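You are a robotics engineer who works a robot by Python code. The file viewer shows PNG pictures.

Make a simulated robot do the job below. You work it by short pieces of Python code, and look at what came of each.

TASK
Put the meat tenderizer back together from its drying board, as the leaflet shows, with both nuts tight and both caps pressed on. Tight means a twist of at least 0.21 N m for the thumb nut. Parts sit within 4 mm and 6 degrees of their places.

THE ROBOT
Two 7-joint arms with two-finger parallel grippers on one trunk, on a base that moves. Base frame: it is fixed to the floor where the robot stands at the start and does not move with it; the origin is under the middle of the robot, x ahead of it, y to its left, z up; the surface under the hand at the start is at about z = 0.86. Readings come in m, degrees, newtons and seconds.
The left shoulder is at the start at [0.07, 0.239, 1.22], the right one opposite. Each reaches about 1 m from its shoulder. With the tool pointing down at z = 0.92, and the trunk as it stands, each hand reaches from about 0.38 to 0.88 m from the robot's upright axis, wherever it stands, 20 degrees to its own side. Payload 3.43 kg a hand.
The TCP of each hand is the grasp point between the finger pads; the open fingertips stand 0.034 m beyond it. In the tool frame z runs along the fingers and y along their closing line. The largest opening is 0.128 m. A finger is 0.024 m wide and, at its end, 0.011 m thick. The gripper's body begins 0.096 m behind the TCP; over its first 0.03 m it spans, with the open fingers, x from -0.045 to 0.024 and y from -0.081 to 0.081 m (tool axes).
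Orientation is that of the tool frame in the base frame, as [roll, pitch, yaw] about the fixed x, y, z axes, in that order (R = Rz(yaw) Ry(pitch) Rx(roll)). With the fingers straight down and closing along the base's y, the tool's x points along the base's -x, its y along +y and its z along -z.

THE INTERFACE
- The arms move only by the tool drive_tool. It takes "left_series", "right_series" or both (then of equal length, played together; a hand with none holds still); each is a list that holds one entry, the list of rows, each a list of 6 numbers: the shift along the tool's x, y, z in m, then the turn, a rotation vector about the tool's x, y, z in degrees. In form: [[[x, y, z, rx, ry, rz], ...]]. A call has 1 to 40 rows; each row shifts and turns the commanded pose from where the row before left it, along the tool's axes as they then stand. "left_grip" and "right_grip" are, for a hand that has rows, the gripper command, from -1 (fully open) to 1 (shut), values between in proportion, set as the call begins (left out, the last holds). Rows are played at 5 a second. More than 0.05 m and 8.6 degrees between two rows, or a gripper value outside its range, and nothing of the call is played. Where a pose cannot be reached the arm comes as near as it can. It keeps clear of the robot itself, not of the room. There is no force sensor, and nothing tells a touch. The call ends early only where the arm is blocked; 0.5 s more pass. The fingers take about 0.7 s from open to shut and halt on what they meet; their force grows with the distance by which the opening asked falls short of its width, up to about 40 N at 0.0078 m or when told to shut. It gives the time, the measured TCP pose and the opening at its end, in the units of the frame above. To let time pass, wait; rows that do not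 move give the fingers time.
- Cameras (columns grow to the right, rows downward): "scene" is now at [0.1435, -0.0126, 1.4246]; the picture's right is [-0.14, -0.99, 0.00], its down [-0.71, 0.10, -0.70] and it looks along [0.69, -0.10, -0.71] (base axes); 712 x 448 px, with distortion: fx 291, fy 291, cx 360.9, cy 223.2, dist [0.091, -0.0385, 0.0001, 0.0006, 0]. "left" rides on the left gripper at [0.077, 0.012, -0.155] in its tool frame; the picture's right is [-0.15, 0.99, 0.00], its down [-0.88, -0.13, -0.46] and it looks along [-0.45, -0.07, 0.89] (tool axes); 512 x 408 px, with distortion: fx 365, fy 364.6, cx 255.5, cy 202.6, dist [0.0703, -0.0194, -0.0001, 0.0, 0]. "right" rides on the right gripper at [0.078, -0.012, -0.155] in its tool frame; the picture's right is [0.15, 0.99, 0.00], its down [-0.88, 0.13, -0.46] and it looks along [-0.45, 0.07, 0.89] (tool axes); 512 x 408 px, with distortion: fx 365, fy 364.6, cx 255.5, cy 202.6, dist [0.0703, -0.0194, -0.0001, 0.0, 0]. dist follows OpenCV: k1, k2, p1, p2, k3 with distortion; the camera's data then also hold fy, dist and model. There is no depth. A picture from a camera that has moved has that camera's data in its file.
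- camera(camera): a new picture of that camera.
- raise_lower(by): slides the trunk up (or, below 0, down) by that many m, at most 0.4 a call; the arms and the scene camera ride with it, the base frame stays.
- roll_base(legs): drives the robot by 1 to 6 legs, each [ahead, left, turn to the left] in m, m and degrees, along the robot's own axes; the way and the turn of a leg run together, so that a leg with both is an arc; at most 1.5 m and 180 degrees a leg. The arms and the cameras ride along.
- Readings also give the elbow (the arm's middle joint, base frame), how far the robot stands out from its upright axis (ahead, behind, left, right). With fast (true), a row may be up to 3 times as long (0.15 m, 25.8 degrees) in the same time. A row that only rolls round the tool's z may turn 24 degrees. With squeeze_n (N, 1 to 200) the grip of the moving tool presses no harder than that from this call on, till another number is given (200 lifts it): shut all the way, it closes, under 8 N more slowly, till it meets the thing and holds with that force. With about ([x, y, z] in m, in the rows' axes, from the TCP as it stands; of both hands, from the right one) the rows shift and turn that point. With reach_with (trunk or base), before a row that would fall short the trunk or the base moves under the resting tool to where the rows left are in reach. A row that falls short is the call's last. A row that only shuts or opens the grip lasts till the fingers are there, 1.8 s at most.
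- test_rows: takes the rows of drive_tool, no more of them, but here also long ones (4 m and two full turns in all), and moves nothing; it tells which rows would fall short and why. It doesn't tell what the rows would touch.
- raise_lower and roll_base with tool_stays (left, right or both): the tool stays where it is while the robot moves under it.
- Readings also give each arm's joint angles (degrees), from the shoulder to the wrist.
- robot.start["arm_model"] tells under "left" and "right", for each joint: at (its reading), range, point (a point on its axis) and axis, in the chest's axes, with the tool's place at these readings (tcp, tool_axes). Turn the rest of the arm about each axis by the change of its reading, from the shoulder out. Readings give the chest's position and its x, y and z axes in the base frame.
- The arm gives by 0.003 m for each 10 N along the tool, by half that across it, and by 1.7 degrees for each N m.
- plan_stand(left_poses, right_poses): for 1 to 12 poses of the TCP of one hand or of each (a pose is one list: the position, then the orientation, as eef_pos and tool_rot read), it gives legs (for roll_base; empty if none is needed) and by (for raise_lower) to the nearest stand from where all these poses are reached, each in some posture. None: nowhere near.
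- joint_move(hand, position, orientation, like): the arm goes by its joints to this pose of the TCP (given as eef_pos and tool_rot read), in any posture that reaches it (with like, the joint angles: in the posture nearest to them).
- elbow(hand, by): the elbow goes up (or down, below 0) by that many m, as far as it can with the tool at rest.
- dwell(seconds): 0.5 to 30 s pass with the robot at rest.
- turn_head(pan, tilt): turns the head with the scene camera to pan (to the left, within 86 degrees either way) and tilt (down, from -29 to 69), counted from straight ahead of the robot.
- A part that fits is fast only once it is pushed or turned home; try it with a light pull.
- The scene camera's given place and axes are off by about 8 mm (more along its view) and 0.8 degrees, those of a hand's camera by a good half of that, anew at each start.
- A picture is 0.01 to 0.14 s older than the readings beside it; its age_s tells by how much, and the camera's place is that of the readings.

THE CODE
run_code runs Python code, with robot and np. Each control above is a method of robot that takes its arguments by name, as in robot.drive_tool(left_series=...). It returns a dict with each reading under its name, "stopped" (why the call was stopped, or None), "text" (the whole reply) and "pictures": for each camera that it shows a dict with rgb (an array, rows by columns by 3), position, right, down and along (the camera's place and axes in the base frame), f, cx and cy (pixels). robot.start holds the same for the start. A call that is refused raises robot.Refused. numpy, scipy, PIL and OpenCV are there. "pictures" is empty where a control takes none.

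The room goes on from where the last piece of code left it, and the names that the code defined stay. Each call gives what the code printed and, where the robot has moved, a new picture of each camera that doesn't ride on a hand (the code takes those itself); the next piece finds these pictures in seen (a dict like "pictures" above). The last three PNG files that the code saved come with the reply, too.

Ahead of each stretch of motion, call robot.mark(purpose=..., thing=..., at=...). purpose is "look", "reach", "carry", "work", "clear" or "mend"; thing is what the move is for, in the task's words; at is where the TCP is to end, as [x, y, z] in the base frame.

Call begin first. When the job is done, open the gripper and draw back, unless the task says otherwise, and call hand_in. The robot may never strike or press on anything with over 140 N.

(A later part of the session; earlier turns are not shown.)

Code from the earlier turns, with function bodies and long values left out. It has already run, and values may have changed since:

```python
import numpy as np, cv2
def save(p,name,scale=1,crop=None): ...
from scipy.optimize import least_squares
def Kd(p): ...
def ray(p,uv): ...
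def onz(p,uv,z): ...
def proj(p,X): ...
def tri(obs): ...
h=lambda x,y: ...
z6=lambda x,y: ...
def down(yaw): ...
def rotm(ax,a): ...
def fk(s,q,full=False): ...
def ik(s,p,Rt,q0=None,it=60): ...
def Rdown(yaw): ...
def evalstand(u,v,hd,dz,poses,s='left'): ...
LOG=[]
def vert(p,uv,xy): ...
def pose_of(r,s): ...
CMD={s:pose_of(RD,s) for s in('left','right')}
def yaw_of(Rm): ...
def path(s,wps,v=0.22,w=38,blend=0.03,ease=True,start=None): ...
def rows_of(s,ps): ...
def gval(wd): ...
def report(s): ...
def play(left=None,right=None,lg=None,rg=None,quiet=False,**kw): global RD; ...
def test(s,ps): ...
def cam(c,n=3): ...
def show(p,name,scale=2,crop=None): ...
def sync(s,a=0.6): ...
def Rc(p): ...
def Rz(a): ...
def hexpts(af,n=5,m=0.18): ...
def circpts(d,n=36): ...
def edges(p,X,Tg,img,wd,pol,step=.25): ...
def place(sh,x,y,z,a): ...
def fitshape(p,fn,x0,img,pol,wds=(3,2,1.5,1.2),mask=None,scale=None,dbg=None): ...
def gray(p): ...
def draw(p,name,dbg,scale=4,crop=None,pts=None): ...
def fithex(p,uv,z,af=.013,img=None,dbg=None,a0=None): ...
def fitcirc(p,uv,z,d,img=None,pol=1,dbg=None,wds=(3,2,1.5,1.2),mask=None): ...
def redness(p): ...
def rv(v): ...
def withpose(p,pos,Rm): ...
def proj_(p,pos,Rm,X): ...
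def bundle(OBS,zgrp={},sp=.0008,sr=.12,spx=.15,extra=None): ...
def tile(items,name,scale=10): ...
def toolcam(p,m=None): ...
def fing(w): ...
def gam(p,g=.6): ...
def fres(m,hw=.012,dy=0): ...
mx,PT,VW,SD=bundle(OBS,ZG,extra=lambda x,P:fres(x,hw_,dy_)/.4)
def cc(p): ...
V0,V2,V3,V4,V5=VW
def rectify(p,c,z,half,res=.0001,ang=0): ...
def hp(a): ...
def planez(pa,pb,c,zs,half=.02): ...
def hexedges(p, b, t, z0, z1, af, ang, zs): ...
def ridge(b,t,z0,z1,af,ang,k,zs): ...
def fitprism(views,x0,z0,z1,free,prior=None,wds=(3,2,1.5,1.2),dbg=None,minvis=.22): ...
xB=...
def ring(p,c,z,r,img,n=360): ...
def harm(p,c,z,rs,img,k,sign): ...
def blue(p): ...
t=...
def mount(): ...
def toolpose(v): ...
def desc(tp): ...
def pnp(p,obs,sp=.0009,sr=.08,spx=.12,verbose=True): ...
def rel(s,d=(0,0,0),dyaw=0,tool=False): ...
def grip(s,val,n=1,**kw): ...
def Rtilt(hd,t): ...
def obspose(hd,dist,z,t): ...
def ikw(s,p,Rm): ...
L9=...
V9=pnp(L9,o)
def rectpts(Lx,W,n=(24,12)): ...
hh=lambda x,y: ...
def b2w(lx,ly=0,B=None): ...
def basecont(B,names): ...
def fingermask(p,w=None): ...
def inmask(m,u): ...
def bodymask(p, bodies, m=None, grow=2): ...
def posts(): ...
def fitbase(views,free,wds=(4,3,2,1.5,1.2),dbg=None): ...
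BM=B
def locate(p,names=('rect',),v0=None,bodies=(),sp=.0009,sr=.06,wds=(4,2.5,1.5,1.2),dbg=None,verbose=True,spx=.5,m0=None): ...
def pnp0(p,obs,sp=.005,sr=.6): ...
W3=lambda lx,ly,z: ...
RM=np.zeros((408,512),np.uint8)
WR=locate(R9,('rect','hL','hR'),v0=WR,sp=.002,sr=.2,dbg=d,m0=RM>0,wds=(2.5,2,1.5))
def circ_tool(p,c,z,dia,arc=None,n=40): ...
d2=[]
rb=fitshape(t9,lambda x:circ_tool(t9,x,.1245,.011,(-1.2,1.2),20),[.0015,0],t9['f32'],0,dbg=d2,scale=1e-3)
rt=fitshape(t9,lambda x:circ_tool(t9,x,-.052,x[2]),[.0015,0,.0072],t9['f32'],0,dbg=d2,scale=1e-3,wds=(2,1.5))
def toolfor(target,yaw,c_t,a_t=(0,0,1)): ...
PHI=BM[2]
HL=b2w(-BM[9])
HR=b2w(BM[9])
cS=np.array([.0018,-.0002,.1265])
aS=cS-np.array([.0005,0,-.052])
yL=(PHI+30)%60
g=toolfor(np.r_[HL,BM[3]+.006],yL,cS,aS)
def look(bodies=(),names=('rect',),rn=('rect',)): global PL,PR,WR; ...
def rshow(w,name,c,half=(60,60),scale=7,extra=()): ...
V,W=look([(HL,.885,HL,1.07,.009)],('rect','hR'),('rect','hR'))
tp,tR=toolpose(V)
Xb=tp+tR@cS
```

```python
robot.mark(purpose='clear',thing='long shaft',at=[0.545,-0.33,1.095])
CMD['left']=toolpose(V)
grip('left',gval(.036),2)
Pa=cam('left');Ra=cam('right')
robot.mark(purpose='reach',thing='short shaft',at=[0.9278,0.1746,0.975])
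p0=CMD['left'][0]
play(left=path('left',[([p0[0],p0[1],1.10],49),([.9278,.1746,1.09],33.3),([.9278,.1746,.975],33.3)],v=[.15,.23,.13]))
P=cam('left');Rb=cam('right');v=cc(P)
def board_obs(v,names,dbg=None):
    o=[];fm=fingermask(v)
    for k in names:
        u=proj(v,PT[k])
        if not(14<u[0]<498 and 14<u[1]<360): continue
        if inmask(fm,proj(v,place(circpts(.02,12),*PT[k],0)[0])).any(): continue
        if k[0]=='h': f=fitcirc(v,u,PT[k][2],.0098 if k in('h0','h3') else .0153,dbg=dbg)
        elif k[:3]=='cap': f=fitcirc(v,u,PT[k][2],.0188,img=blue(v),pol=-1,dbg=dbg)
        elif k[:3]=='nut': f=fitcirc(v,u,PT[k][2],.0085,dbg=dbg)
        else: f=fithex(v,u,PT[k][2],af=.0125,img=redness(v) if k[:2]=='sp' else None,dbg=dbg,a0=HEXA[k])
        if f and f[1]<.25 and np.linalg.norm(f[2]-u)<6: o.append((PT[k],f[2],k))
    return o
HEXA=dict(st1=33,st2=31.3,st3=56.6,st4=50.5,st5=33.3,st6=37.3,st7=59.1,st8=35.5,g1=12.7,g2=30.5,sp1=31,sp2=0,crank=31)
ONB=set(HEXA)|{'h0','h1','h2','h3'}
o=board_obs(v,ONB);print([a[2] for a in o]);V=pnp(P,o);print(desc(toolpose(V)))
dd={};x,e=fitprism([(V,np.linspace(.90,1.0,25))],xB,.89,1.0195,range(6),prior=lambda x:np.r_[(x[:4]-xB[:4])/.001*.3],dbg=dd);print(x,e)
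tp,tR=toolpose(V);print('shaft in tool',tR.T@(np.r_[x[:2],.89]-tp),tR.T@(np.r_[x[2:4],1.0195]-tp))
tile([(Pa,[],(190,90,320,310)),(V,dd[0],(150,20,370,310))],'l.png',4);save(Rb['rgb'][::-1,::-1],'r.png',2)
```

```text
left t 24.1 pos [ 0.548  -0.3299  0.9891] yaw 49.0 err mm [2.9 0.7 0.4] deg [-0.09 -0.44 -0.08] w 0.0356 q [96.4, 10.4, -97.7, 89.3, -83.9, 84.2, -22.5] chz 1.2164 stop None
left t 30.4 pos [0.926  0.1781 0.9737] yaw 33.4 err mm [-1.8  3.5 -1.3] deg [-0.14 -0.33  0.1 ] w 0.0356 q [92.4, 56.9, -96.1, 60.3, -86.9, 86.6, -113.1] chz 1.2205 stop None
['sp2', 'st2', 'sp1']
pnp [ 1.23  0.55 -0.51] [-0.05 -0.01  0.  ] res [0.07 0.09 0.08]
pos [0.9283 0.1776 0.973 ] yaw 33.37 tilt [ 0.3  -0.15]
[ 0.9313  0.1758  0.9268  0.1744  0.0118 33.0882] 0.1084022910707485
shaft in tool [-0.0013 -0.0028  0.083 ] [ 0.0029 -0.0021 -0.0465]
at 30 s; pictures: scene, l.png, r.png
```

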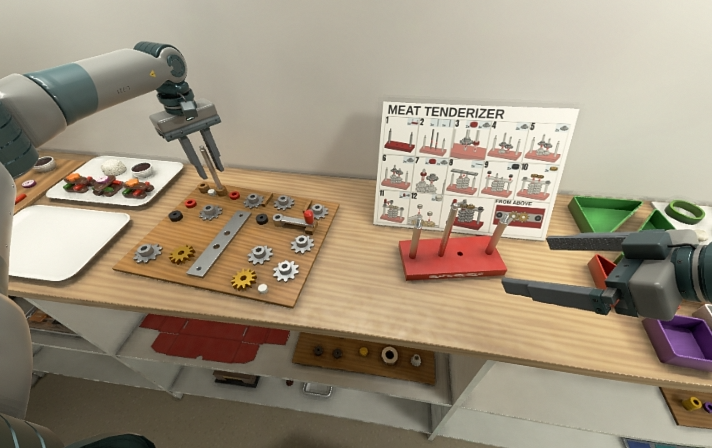

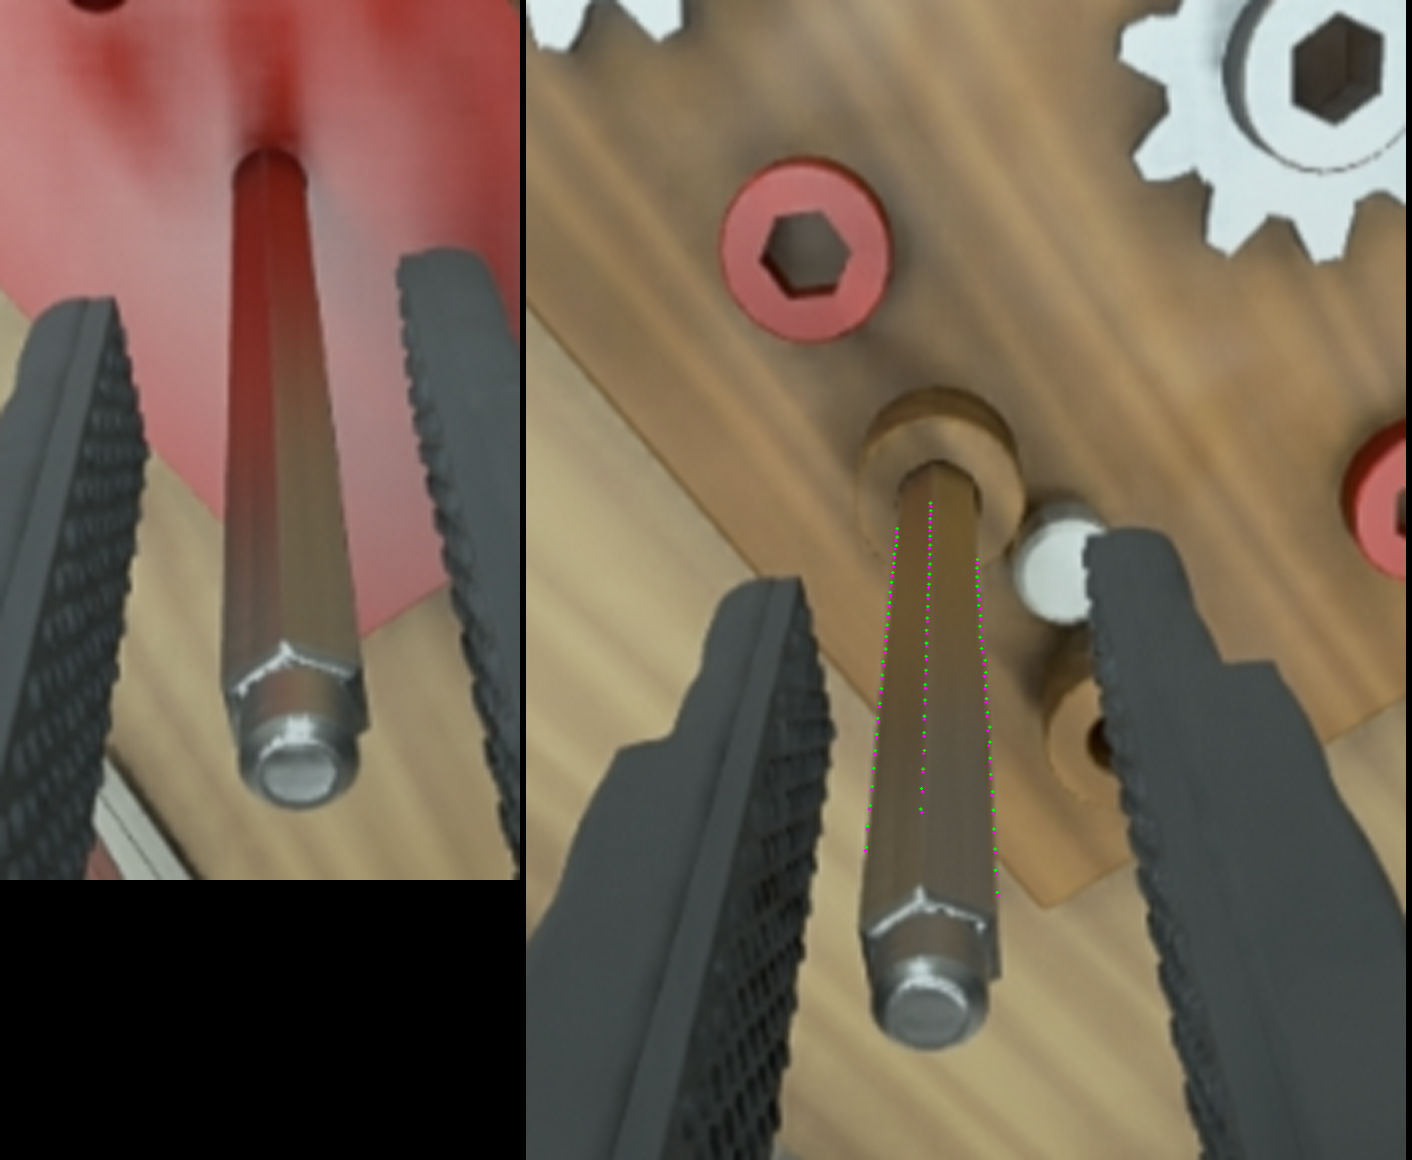

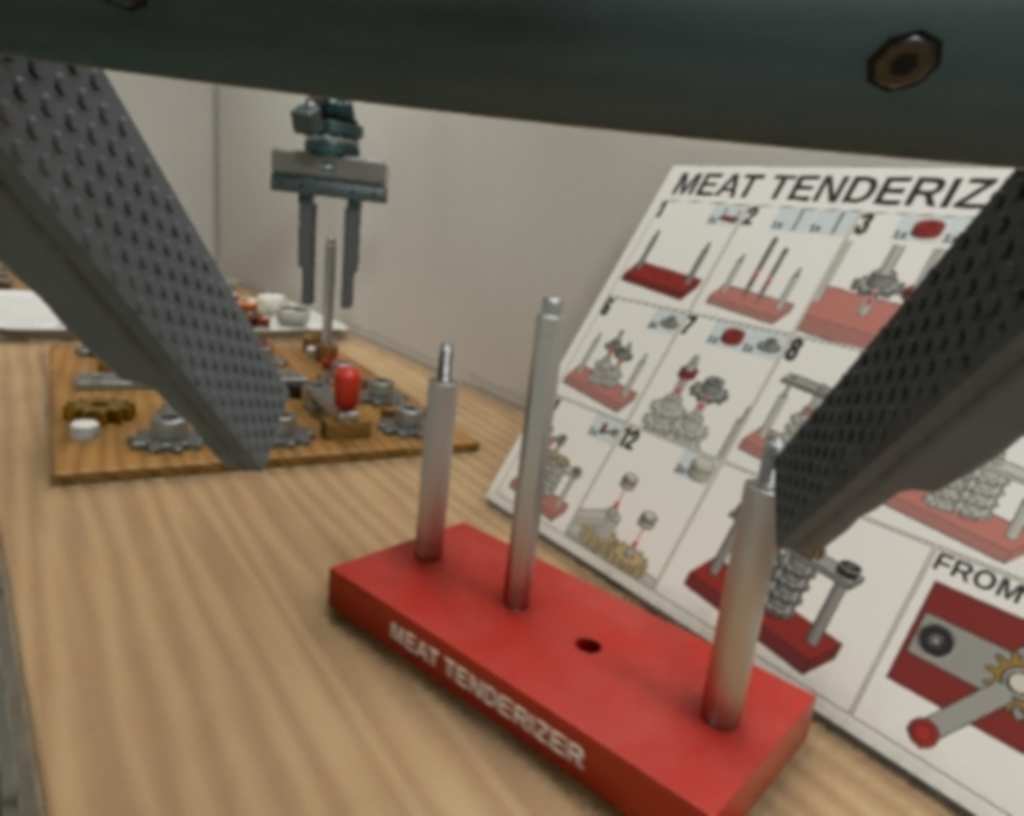

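```python
CMD['left']=toolpose(V)
play(left=[([.9278,.1746,.973],CMD['left'][1])],quiet=True)
grip('left',1)
yR=(PHI+45)%60+60;print(yR)
robot.mark(purpose='carry',thing='short shaft',at=[float(HR[0]),float(HR[1]),.968])
play(left=path('left',[rel('left',(0,0,.045)),([.88,.15,1.07],38),([.60,-.13,1.11],55),([.487,-.29,1.11],yR)],v=[.09,.2,.22,.2]))
V,W=look([(HL,.885,HL,1.045,.011)],('rect','hR'),('rect','hR'))
t=toolcam(PL);d2=[]
zb=.973-.867;zt=.973-1.0205
rb=fitshape(t,lambda x:circ_tool(t,x,zb-.002,.011,(-1.2,1.2),20),[.001,0],t['f32'],0,dbg=d2,scale=1e-3);print('bottom',rb)
rt=fitshape(t,lambda x:circ_tool(t,x,zt,x[2]),[.0005,0,.0072],t['f32'],0,dbg=d2,scale=1e-3,wds=(2,1.5));print('top',rt)
tp,tR=toolpose(V)
draw(V,'l.png',V['dbg']+d2,2.5);rshow(W,'r.png',tp+tR@np.r_[rb[0],zb-.03],(70,70),6,[(proj(W,[tp+tR@np.r_[rb[0],z] for z in(zb,zb-.022,.034)]),None)])
```

```text
Traceback (most recent call last):
  File "code34", line 4, in <module>
    grip('left',1)
    ~~~~^^^^^^^^^^
  File "code24", line 5, in grip
    return play(**{s:[CMD[s]]*n,s[0]+'g':val},**kw)
  File "code11", line 43, in play
    for s,ps in D.items(): a[s+'_series']=[rows_of(s,ps[i:i+40])]
                                           ~~~~~~~^^^^^^^^^^^^^^
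  File "code11", line 29, in rows_of
    rows.append([float(x) for x in np.r_[Rm.T@(p2-p),Rot.from_matrix(Rm.T@R2_).as_rotvec(degrees=True)]]);p,Rm=p2,R2_
                                               ~~^~
TypeError: unsupported operand type(s) for -: 'list' and 'list'
at 31 s; pictures: scene
```

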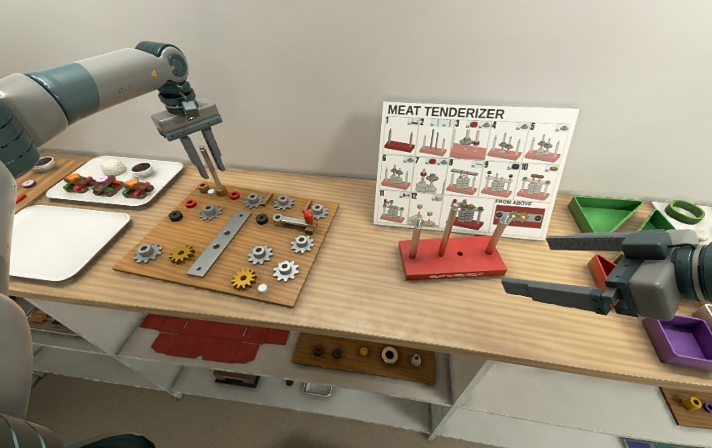

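```python
CMD['left']=(np.array(CMD['left'][0]),CMD['left'][1])
grip('left',1)
yR=(PHI+45)%60+60;print(yR)
robot.mark(purpose='carry',thing='short shaft',at=[float(HR[0]),float(HR[1]),.968])
zb=.973-.867;zt=.973-1.0205
play(left=path('left',[rel('left',(0,0,.045)),([.88,.15,1.07],38),([.60,-.12,1.12],55),([.495,-.29,1.12],yR),([.505,-.365,1.08],yR),(np.r_[HR,1.045],yR),(np.r_[HR,BM[3]+zb+.012],yR)],v=[.09,.2,.22,.2,.18,.13,.08]))
V,W=look([(HL,.885,HL,1.045,.011),(HR,.895,HR,1.05,.008)],('rect',),('rect','hR'))
t=toolcam(PL);d2=[]
rb=fitshape(t,lambda x:circ_tool(t,x,zb-.002,.011,(-1.2,1.2),20),[.001,0],t['f32'],0,dbg=d2,scale=1e-3,wds=(2,1.5,1.2));print('bottom',rb)
rt=fitshape(t,lambda x:circ_tool(t,x,zt,x[2]),[.0005,0,.0072],t['f32'],0,dbg=d2,scale=1e-3,wds=(2,1.5));print('top',rt)
tp,tR=toolpose(V);Xb=tp+tR@np.r_[rb[0],zb];print((Xb-np.r_[HR,BM[3]])*1e3)
draw(V,'l.png',V['dbg']+d2+[(proj(V,place(circpts(.0121,20),*HR,BM[3],0)[0]),None)],4,(130,60,400,330));rshow(W,'r.png',Xb,(45,45),9,[(proj(W,[tp+tR@np.r_[rb[0],z] for z in(zb,zb-.022,.034)]+[np.r_[HR,BM[3]]]),None)])
```

```text
left t 31.6 pos [0.926  0.1737 0.9735] yaw 33.4 err mm [-1.8 -0.9  0.5] deg [0.04 0.11 0.03] w 0.0115 q [92.4, 56.5, -96.0, 60.2, -86.9, 86.8, -112.9] chz 1.2206 stop None
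64.40414994579075
left t 38.2 pos [ 0.5365 -0.3767  1.0038] yaw 64.7 err mm [ 1.  -1.6  2.1] deg [ 0.09 -0.27  0.3 ] w 0.0114 q [98.3, 4.1, -98.6, 81.2, -80.9, 83.3, -9.3] chz 1.2185 stop None
locate left [-1.63 -0.88  0.91] [-0.01  0.01  0.03] n 70 med 0.1 sd [0.14 0.15 0.29]
locate right [ 0.09  0.13 -0.3 ] [0.01 0.03 0.02] n 109 med 0.1 sd [0.32 0.26 0.36]
pos [ 0.5346 -0.3787  1.0062] yaw 64.50 tilt [ 0.22 -0.05]
bottom (array([ 0.0012, -0.0001]), 0.18156504645774815, np.float64(1.0))
top (array([0.0004, 0.0001, 0.0067]), 0.22470349204729467, np.float64(0.975))
[-0.9215 -4.7722 16.5014]
at 38 s; pictures: scene, l.png, r.png
```

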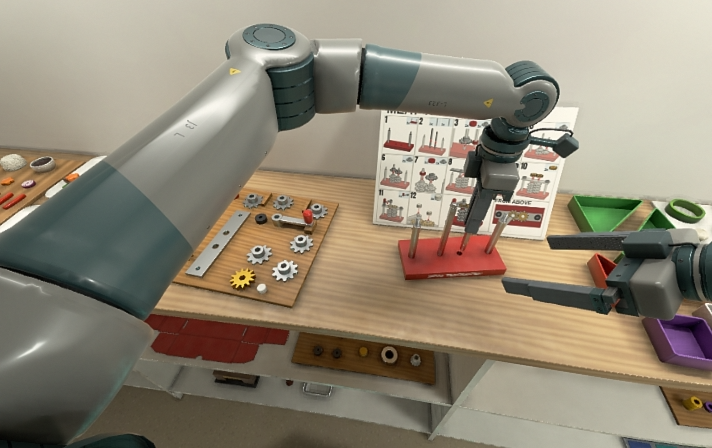

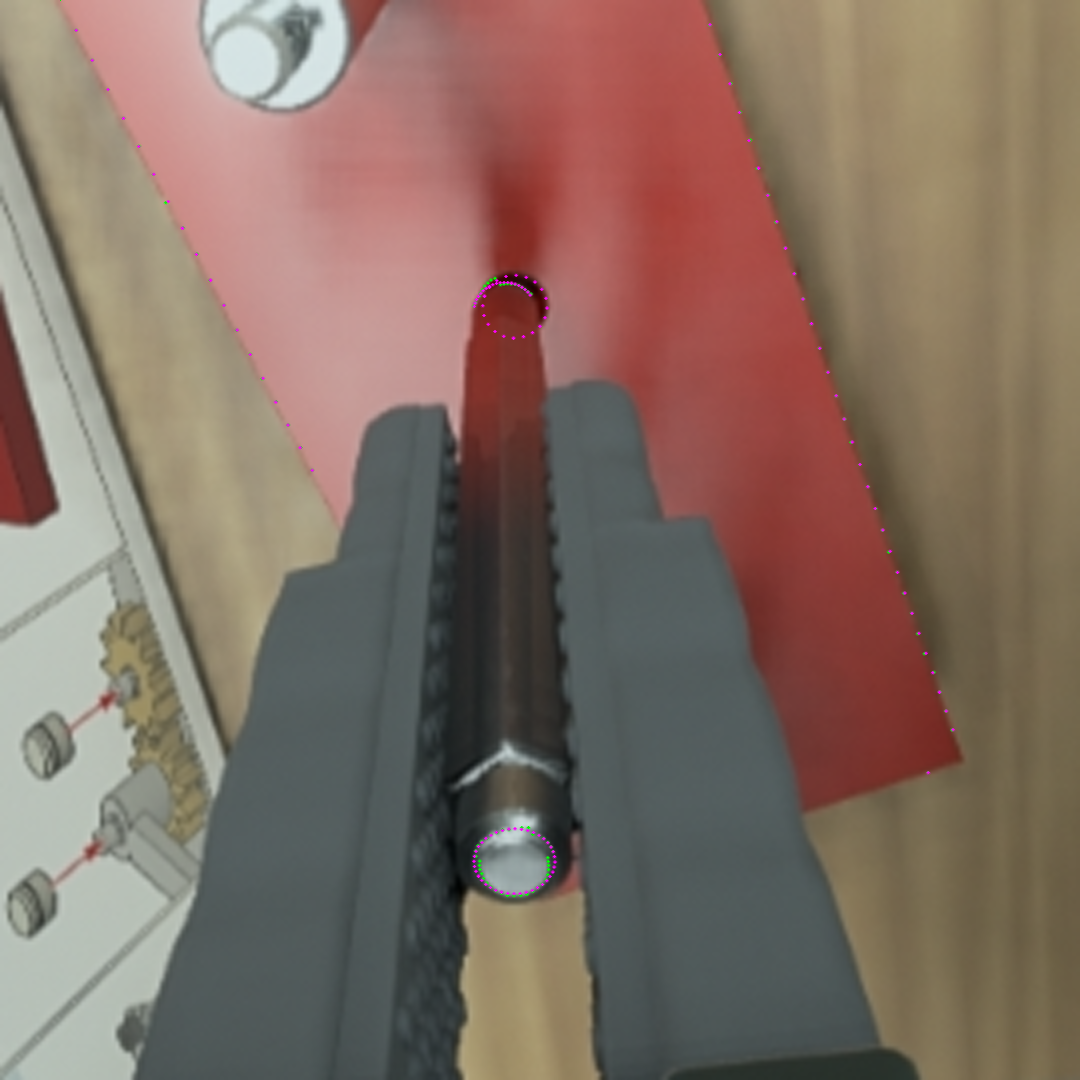

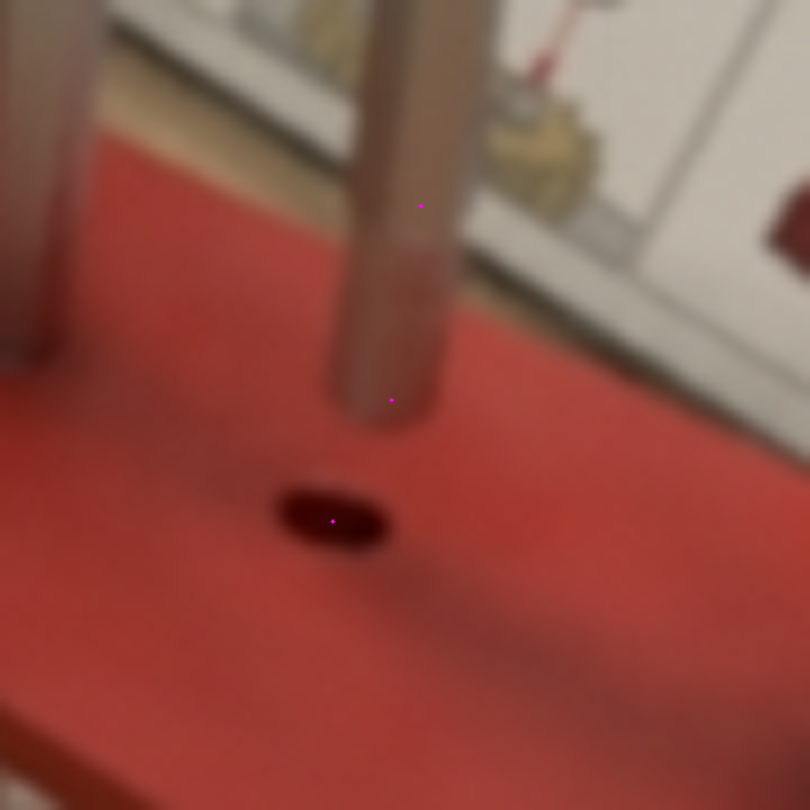

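```python
CMD['left']=toolpose(V)
play(left=[rel('left',(.0004,.003,-.005)),rel('left',(.0006,.0041,-.012))])
V,W=look([(HL,.885,HL,1.045,.011),(HR,.888,HR,1.05,.008)],('rect',),('rect',))
t=toolcam(PL);d2=[]
rb=fitshape(t,lambda x:circ_tool(t,x,zb-.002,.011,(-1.0,1.0),20),[.001,0],t['f32'],0,dbg=d2,scale=1e-3,wds=(1.5,1.2));print('bottom',rb)
tp,tR=toolpose(V);Xb=tp+tR@np.r_[rb[0],zb];print((Xb-np.r_[HR,BM[3]])*1e3)
u=proj(V,Xb);draw(V,'l.png',d2+[(proj(V,place(circpts(.0121,20),*HR,BM[3],0)[0]),None)],12,(u[0]-30,u[1]-25,u[0]+30,u[1]+35));rshow(W,'r.png',Xb,(35,35),12,[(proj(W,[tp+tR@np.r_[rb[0],z] for z in(zb,zb-.022,.034)]+[np.r_[HR,BM[3]]]),None)])
```

```text
left t 39.1 pos [ 0.5362 -0.3724  0.9943] yaw 64.6 err mm [1.  2.2 0.1] deg [ 0.14 -0.04  0.1 ] w 0.0114 q [97.5, 4.6, -99.2, 82.1, -81.7, 82.5, -8.9] chz 1.2185 stop None
locate left [-1.11 -2.53  1.56] [-0.02  0.01 -0.02] n 67 med 0.09 sd [0.13 0.15 0.28]
locate right [ 0.16  0.21 -0.32] [0.01 0.03 0.02] n 91 med 0.08 sd [0.33 0.27 0.37]
pos [ 0.5351 -0.3749  0.9941] yaw 64.54 tilt [0.13 0.03]
bottom (array([ 0.001 , -0.0001]), 0.04100782416630339, np.float64(0.9))
[-0.4774 -0.6832  4.375 ]
at 39 s; pictures: scene, l.png, r.png
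```

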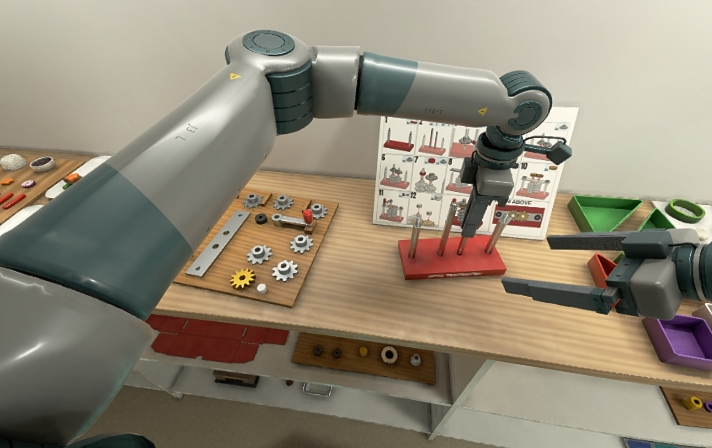

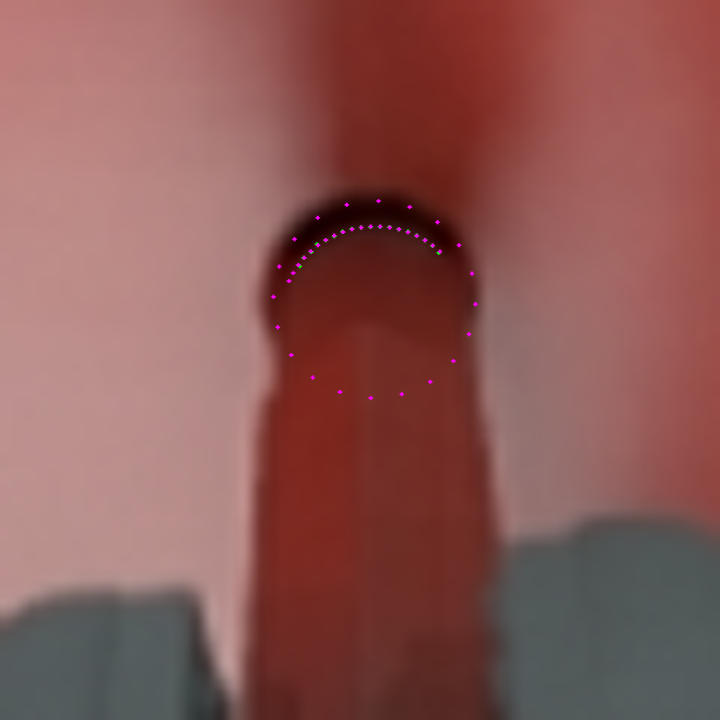

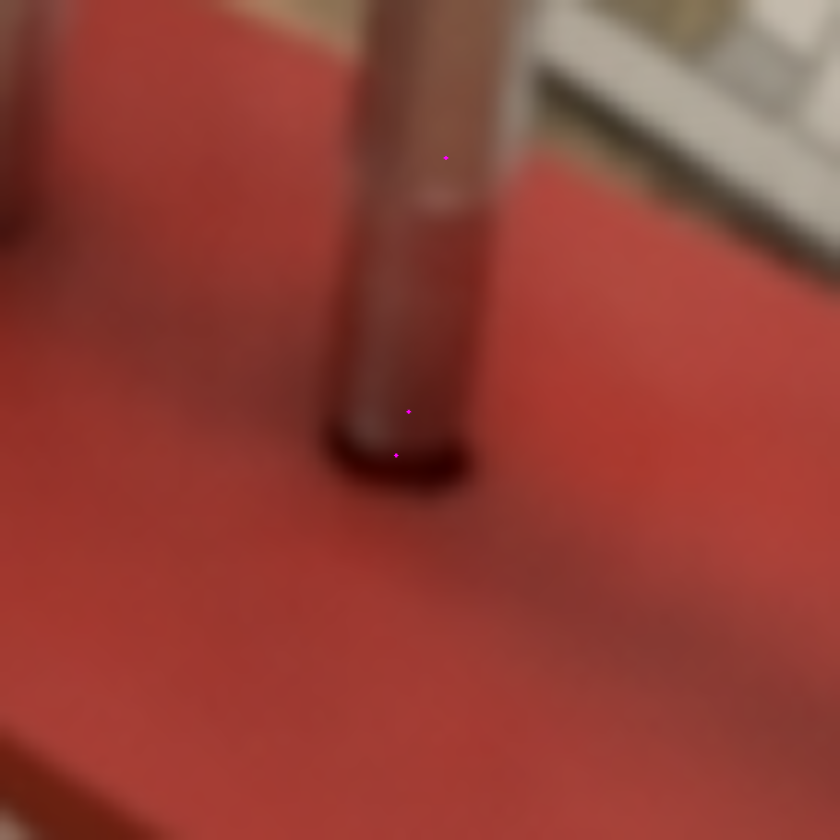

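```python
z0=toolpose(V)[0][2]
play(left=path('left',[rel('left',(.0001,.0001,-.010))],v=.03))
V,W=look([(HL,.885,HL,1.045,.011),(HR,.888,HR,1.05,.008)],('rect',),('rect',))
t=toolcam(PL);rt2=fitshape(t,lambda x:circ_tool(t,x,zt,x[2]),rt[0],t['f32'],0,scale=1e-3,wds=(2,1.5));dz=toolpose(V)[0][2]-z0;print(rt2,dz)
if dz<-.0088 and abs(rt2[0][0]-rt[0][0])<.0005:
    play(left=path('left',[rel('left',(0,0,-.0165))],v=.04))
    V,W=look([(HL,.885,HL,1.045,.011),(HR,.888,HR,1.05,.008)],('rect',),('rect',))
tp,tR=toolpose(V);print((tp+tR@np.r_[rb[0],zb]-np.r_[HR,BM[3]])*1e3)
rshow(W,'r.png',np.r_[BM[:2],.9],(55,45),9);draw(V,'l.png',[],4,(190,90,320,310))
```

```text
left t 40.1 pos [ 0.5357 -0.3727  0.9817] yaw 64.5 err mm [ 0.4  1.8 -2.5] deg [-0.13  0.08  0.  ] w 0.0114 q [96.6, 4.7, -99.6, 82.1, -82.5, 81.7, -8.9] chz 1.2185 stop None
locate left [-0.81  0.55  1.28] [0.   0.   0.01] n 62 med 0.12 sd [0.12 0.17 0.31]
locate right [-0.03  0.01 -0.34] [0.02 0.03 0.02] n 91 med 0.07 sd [0.33 0.27 0.37]
pos [ 0.5363 -0.3713  0.9832] yaw 64.49 tilt [ 0.07 -0.11]
(array([0.0004, 0.0001, 0.0067]), 0.31628785497392536, np.float64(0.975)) -0.01090503693308198
left t 41.4 pos [ 0.5357 -0.3728  0.97  ] yaw 64.5 err mm [0.4 1.7 2.3] deg [-0.13  0.08  0.  ] w 0.0114 q [95.6, 4.5, -100.3, 82.1, -83.5, 80.8, -8.7] chz 1.2187 stop None
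locate left [-0.71 -2.57  0.12] [-0.01  0.    0.01] n 59 med 0.1 sd [0.1  0.12 0.34]
locate right [-0.09  0.34 -0.21] [0.01 0.01 0.04] n 90 med 0.08 sd [0.33 0.27 0.37]
pos [ 0.5348 -0.3748  0.9679] yaw 64.50 tilt [ 0.11 -0.29]
[ -0.8703  -1.1507 -21.8424]
at 41 s; pictures: scene, r.png, l.png
```

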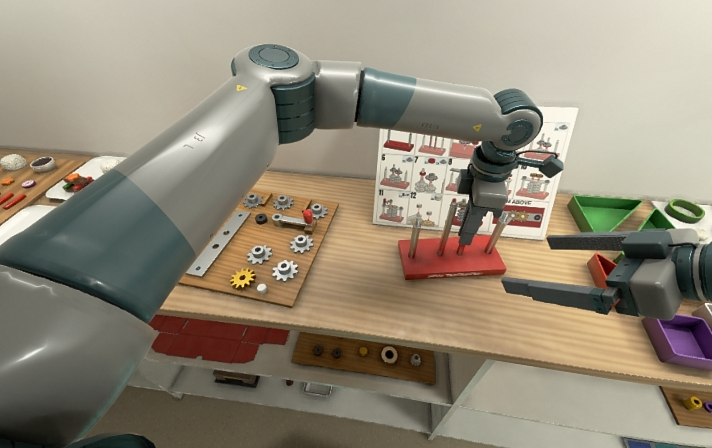

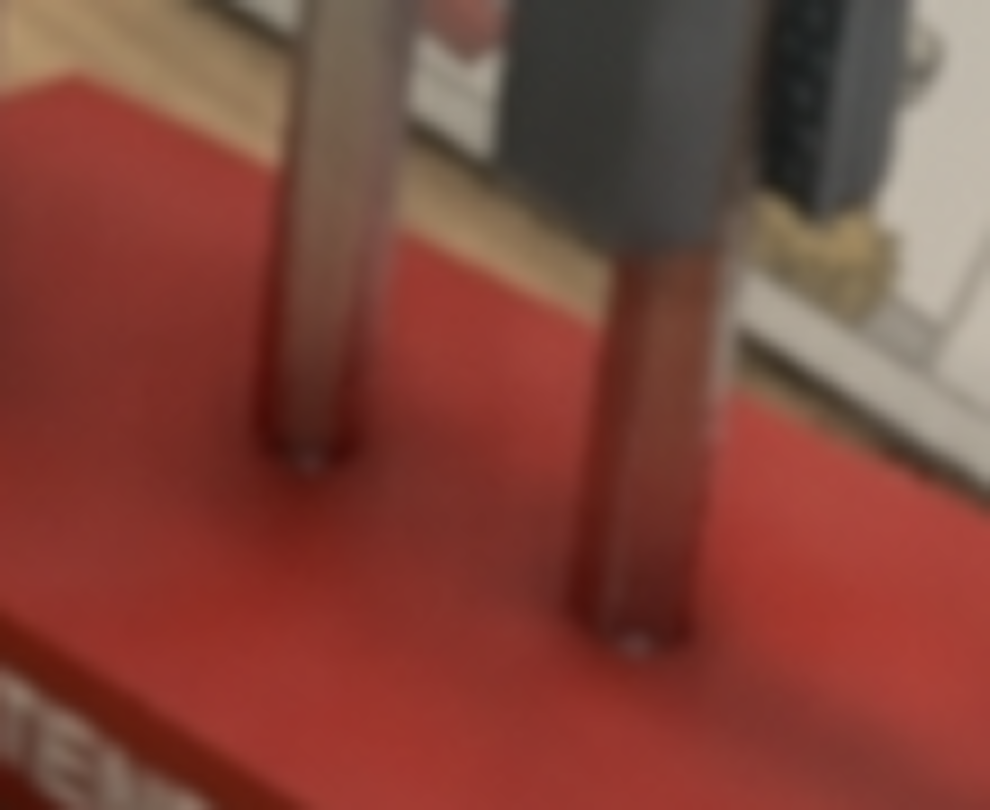

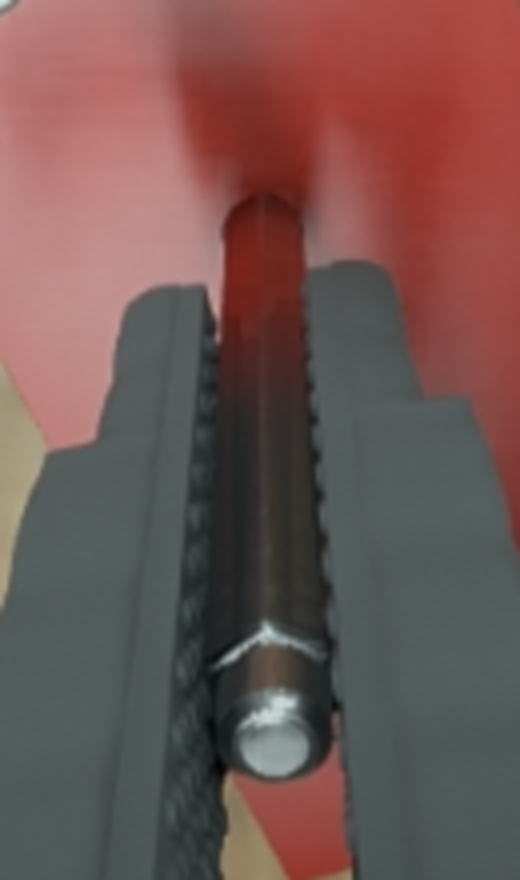

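```python
robot.mark(purpose='clear',thing='short shaft',at=[0.535,-0.375,1.095])
CMD['left']=toolpose(V)
grip('left',gval(.044),2,quiet=True)
p0=CMD['left'][0]
play(left=path('left',[([p0[0],p0[1],1.07],64.5),([p0[0]+.002,p0[1]+.01,1.095],68)],v=.15))
V,W=look([(HL,.885,HL,1.045,.011),(HR,.885,HR,1.025,.011)],('rect',),('rect',))
VA=V;WA=W
draw(V,'l.png',V['dbg']+[(proj(V,basecont(BM,['sL','sR','tL','tR'])[0]),None)],4,(130,0,400,300));rshow(W,'r.png',np.r_[BM[:2],.97],(110,110),4)
```

```text
left t 44.0 pos [ 0.5401 -0.3624  1.0936] yaw 68.0 err mm [ 3.3  2.4 -1.4] deg [ 0.28 -0.11  0.  ] w 0.0434 q [104.6, 5.6, -94.2, 80.8, -75.3, 89.9, -7.2] chz 1.2185 stop None
locate left [-1.27 -1.19  2.59] [-0.02  0.02  0.02] n 69 med 0.19 sd [0.23 0.28 0.48]
locate right [ 0.02  0.04 -0.35] [0.01 0.02 0.03] n 89 med 0.07 sd [0.33 0.27 0.37]
pos [ 0.5378 -0.3657  1.0947] yaw 67.96 tilt [-0.05  0.28]
at 44 s; pictures: scene, l.png, r.png
```

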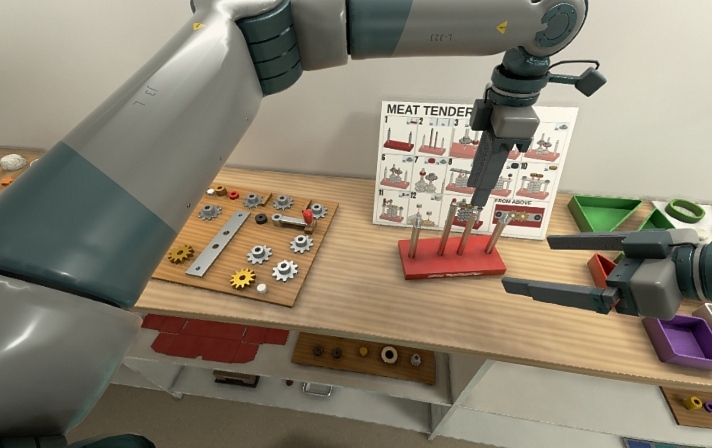

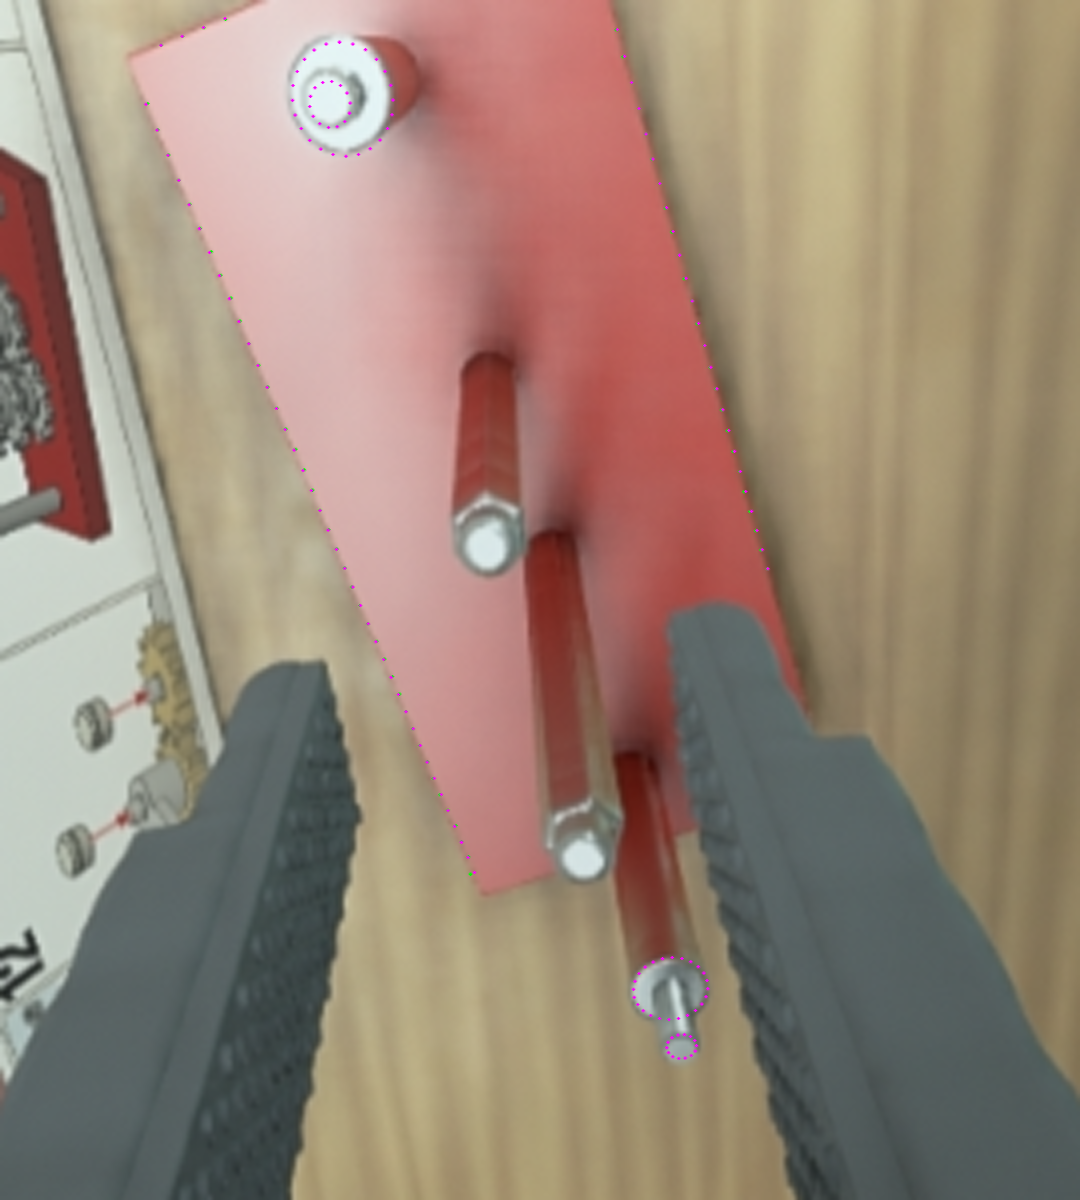

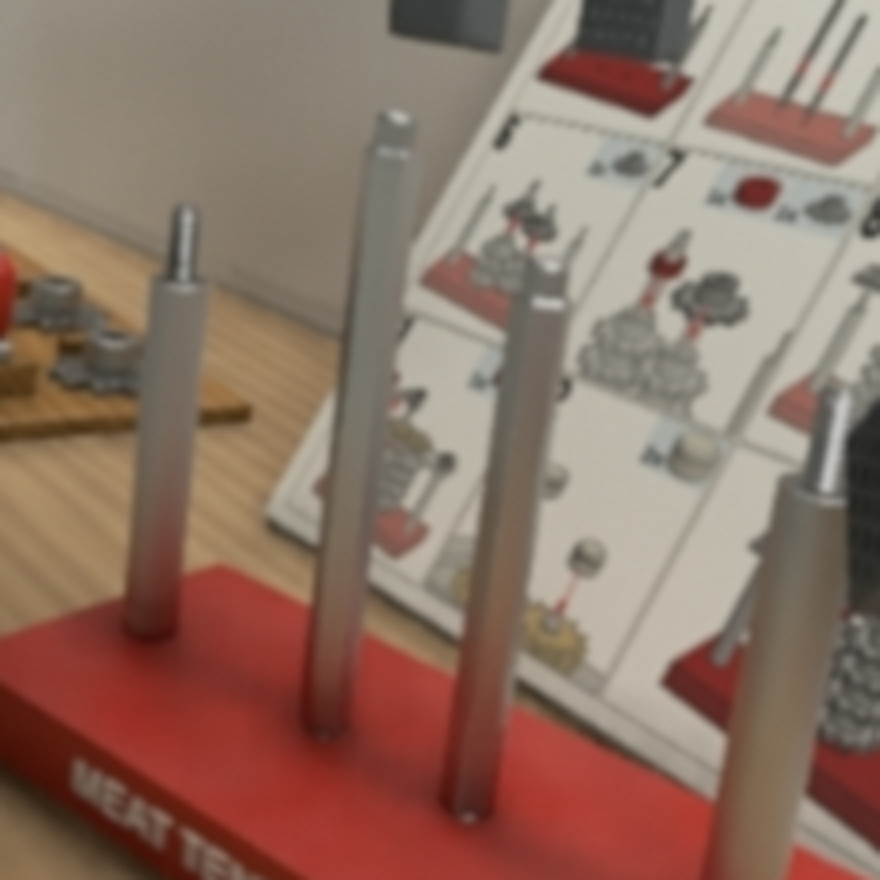

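```python
def basecont(B,names):
    out=[]
    for n in names:
        if n=='rect': out.append(place(rectpts(B[4],B[5],(40,26)),B[0],B[1],B[3],B[2]))
        elif n in('hL','hR'): out.append(place(circpts(.0124,20),*b2w(B[9]*(-1 if n=='hL' else 1),0,B),B[3],0))
        elif n in('sL','sR'): out.append(place(circpts(B[10],28),*b2w(B[6]*(-1 if n=='sL' else 1),0,B),B[7],0))
        elif n in('tL','tR'): out.append(place(circpts(B[11],14),*b2w(B[6]*(-1 if n=='tL' else 1),0,B),B[8],0))
    return np.vstack([o[0] for o in out]),np.vstack([o[1] for o in out])
if len(BM)==10: BM=np.r_[BM,.0158,.006]
def pins(): return [(b2w(s*BM[6]),BM[7]+.001,b2w(s*BM[6]),BM[8],.004) for s in(-1,1)]
def baseedges(vv,names,bodies,fm,wd):
    mb=bodymask(vv,bodies,fm);mp=bodymask(vv,posts(),mb);ms=bodymask(vv,pins(),mb,1);E=[]
    for nm in names:
        X,Tg=basecont(BM,[nm])
        if ((X-vv['position'])@Rc(vv))[:,2].min()<.03: continue
        if nm[0] in 'st': e,n,b,ok=edges(vv,X,Tg,vv['f32'][...,2],wd,-1)
        else: e,n,b,ok=edges(vv,X,Tg,vv['f32'],wd,0)
        ok&=~inmask({'r':mp,'h':mp,'s':ms,'t':mb}[nm[0]],e)&(b>4);E.append((nm,ok,X[ok],e[ok],n[ok]))
    return E
shb=lambda:[(HL,.885,HL,1.045,.009),(HR,.885,HR,1.025,.009)]
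vs=[(V2,['rect','sL'],[]),(V9,['rect','hL','hR','sR','tR'],[(np.array([.494,-.282]),.99,np.array([.494,-.282]),1.1,.008)]),(VA,['rect','sL','sR','tR'],shb())]
lefts=[p for p in LOG if p['cam']=='left' and p['id']>L9['id'] and abs(p['position'][1]+.4)<.1]
print([(p['id'],toolpose(cc(p))[0].round(3)) for p in lefts])
for p in lefts[:-1]:
    onR=toolpose(cc(p))[0][1]<-.355
    v=cc(p);v['position']=v['position']+[-.001,-.0013,.0005]
    vs.append((v,['rect','sL','sR']+([] if onR else['hR']),shb() if onR else shb()[:1]))
free=[4,5,6,7,8,9,10,11];D=np.zeros((len(vs),6));FM=[fingermask(v[0]) for v in vs]
def vpose(v,d): Rm=Rc(v);piv=v['position']+Rm[:,2]*.17;Q=rv(d[3:]);return piv+Q@(v['position']-piv)+d[:3],Q@Rm
for wd in(4,3,2,1.5,1.2):
    E=[baseedges(withpose(v,*vpose(v,d)),n,b,fm,wd) for (v,n,b),d,fm in zip(vs,D,FM)];c=max(.25,wd/4)
    def f(y):
        B=BM.copy();B[free]=y[:8];Dd=y[8:].reshape(-1,6);XX={nm:basecont(B,[nm])[0] for nm in('rect','hL','hR','sL','sR','tL','tR')};r=[]
        for (v,_,_),d,Ei in zip(vs,Dd,E):
            ps=vpose(v,d)
            for nm,ok,X,e,n in Ei:
                q=((proj_(v,*ps,XX[nm][ok])-e)*n).sum(1);r.append(np.sign(q)*c*np.sqrt(np.log1p((q/c)**2)+1e-14)/.5)
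            r+=[d[:3]/.0009,d[3:]/np.radians(.05)]
        return np.concatenate(r)
    s=least_squares(f,np.r_[BM[free],D.ravel()],x_scale=1e-3,max_nfev=15);BM[free]=s.x[:8];D=s.x[8:].reshape(-1,6)
print(BM)
for (v,_,_),d in zip(vs,D): print(v.get('id'),(d[:3]*1e3).round(2),np.degrees(d[3:]).round(2),toolpose(withpose(v,*vpose(v,d)))[0])
VA=withpose(VA,*vpose(VA,D[2]));HL=b2w(-BM[9]);HR=b2w(BM[9])
draw(VA,'l.png',[(proj(VA,X),e) for nm,ok,X,e,n in E[2] if len(X)],4,(130,0,400,300))
```

```text
[(15, array([ 0.546, -0.329,  1.016])), (17, array([ 0.546, -0.329,  1.005])), (19, array([ 0.546, -0.33 ,  0.989])), (21, array([ 0.547, -0.329,  0.988])), (25, array([ 0.536, -0.378,  1.005])), (27, array([ 0.536, -0.372,  0.993])), (29, array([ 0.537, -0.372,  0.982])), (31, array([ 0.535, -0.372,  0.968])), (33, array([ 0.539, -0.365,  1.092]))]
[   0.5397   -0.3529 -100.5959    0.8837    0.2202    0.1       0.0884    0.9856    1.0063    0.0226    0.015     0.0059]
4 [-0.01 -0.65 -0.13] [-0.01 -0.01  0.03] [ 0.5538 -0.1186  1.19  ]
13 [-0.25 -0.02  0.77] [ 0.02  0.   -0.  ] [ 0.4946 -0.2816  1.1182]
33 [0.06 0.4  0.37] [-0.    0.01  0.06] [ 0.5379 -0.3653  1.0951]
15 [-0.6  -0.03 -1.7 ] [ 0.01  0.01 -0.03] [ 0.5448 -0.3299  1.0148]
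17 [ 0.08 -0.55 -1.26] [0.   0.   0.01] [ 0.5451 -0.3306  1.0045]
19 [ 0.08  0.29 -0.92] [-0.    0.    0.02] [ 0.545  -0.3309  0.9886]
21 [-0.53 -0.02 -0.41] [-0.    0.01  0.02] [ 0.5456 -0.3305  0.9877]
25 [-0.56  0.81  0.28] [0.02 0.   0.03] [ 0.5347 -0.3783  1.0061]
27 [-0.09 -0.74  0.73] [-0.04 -0.02 -0.03] [ 0.5351 -0.3744  0.9938]
29 [-0.44 -1.29  0.69] [-0.04 -0.   -0.  ] [ 0.5357 -0.3745  0.9831]
31 [ 0.49 -0.85  0.36] [0.03 0.01 0.01] [ 0.535  -0.3744  0.9686]
at 44 s; pictures: l.png
```

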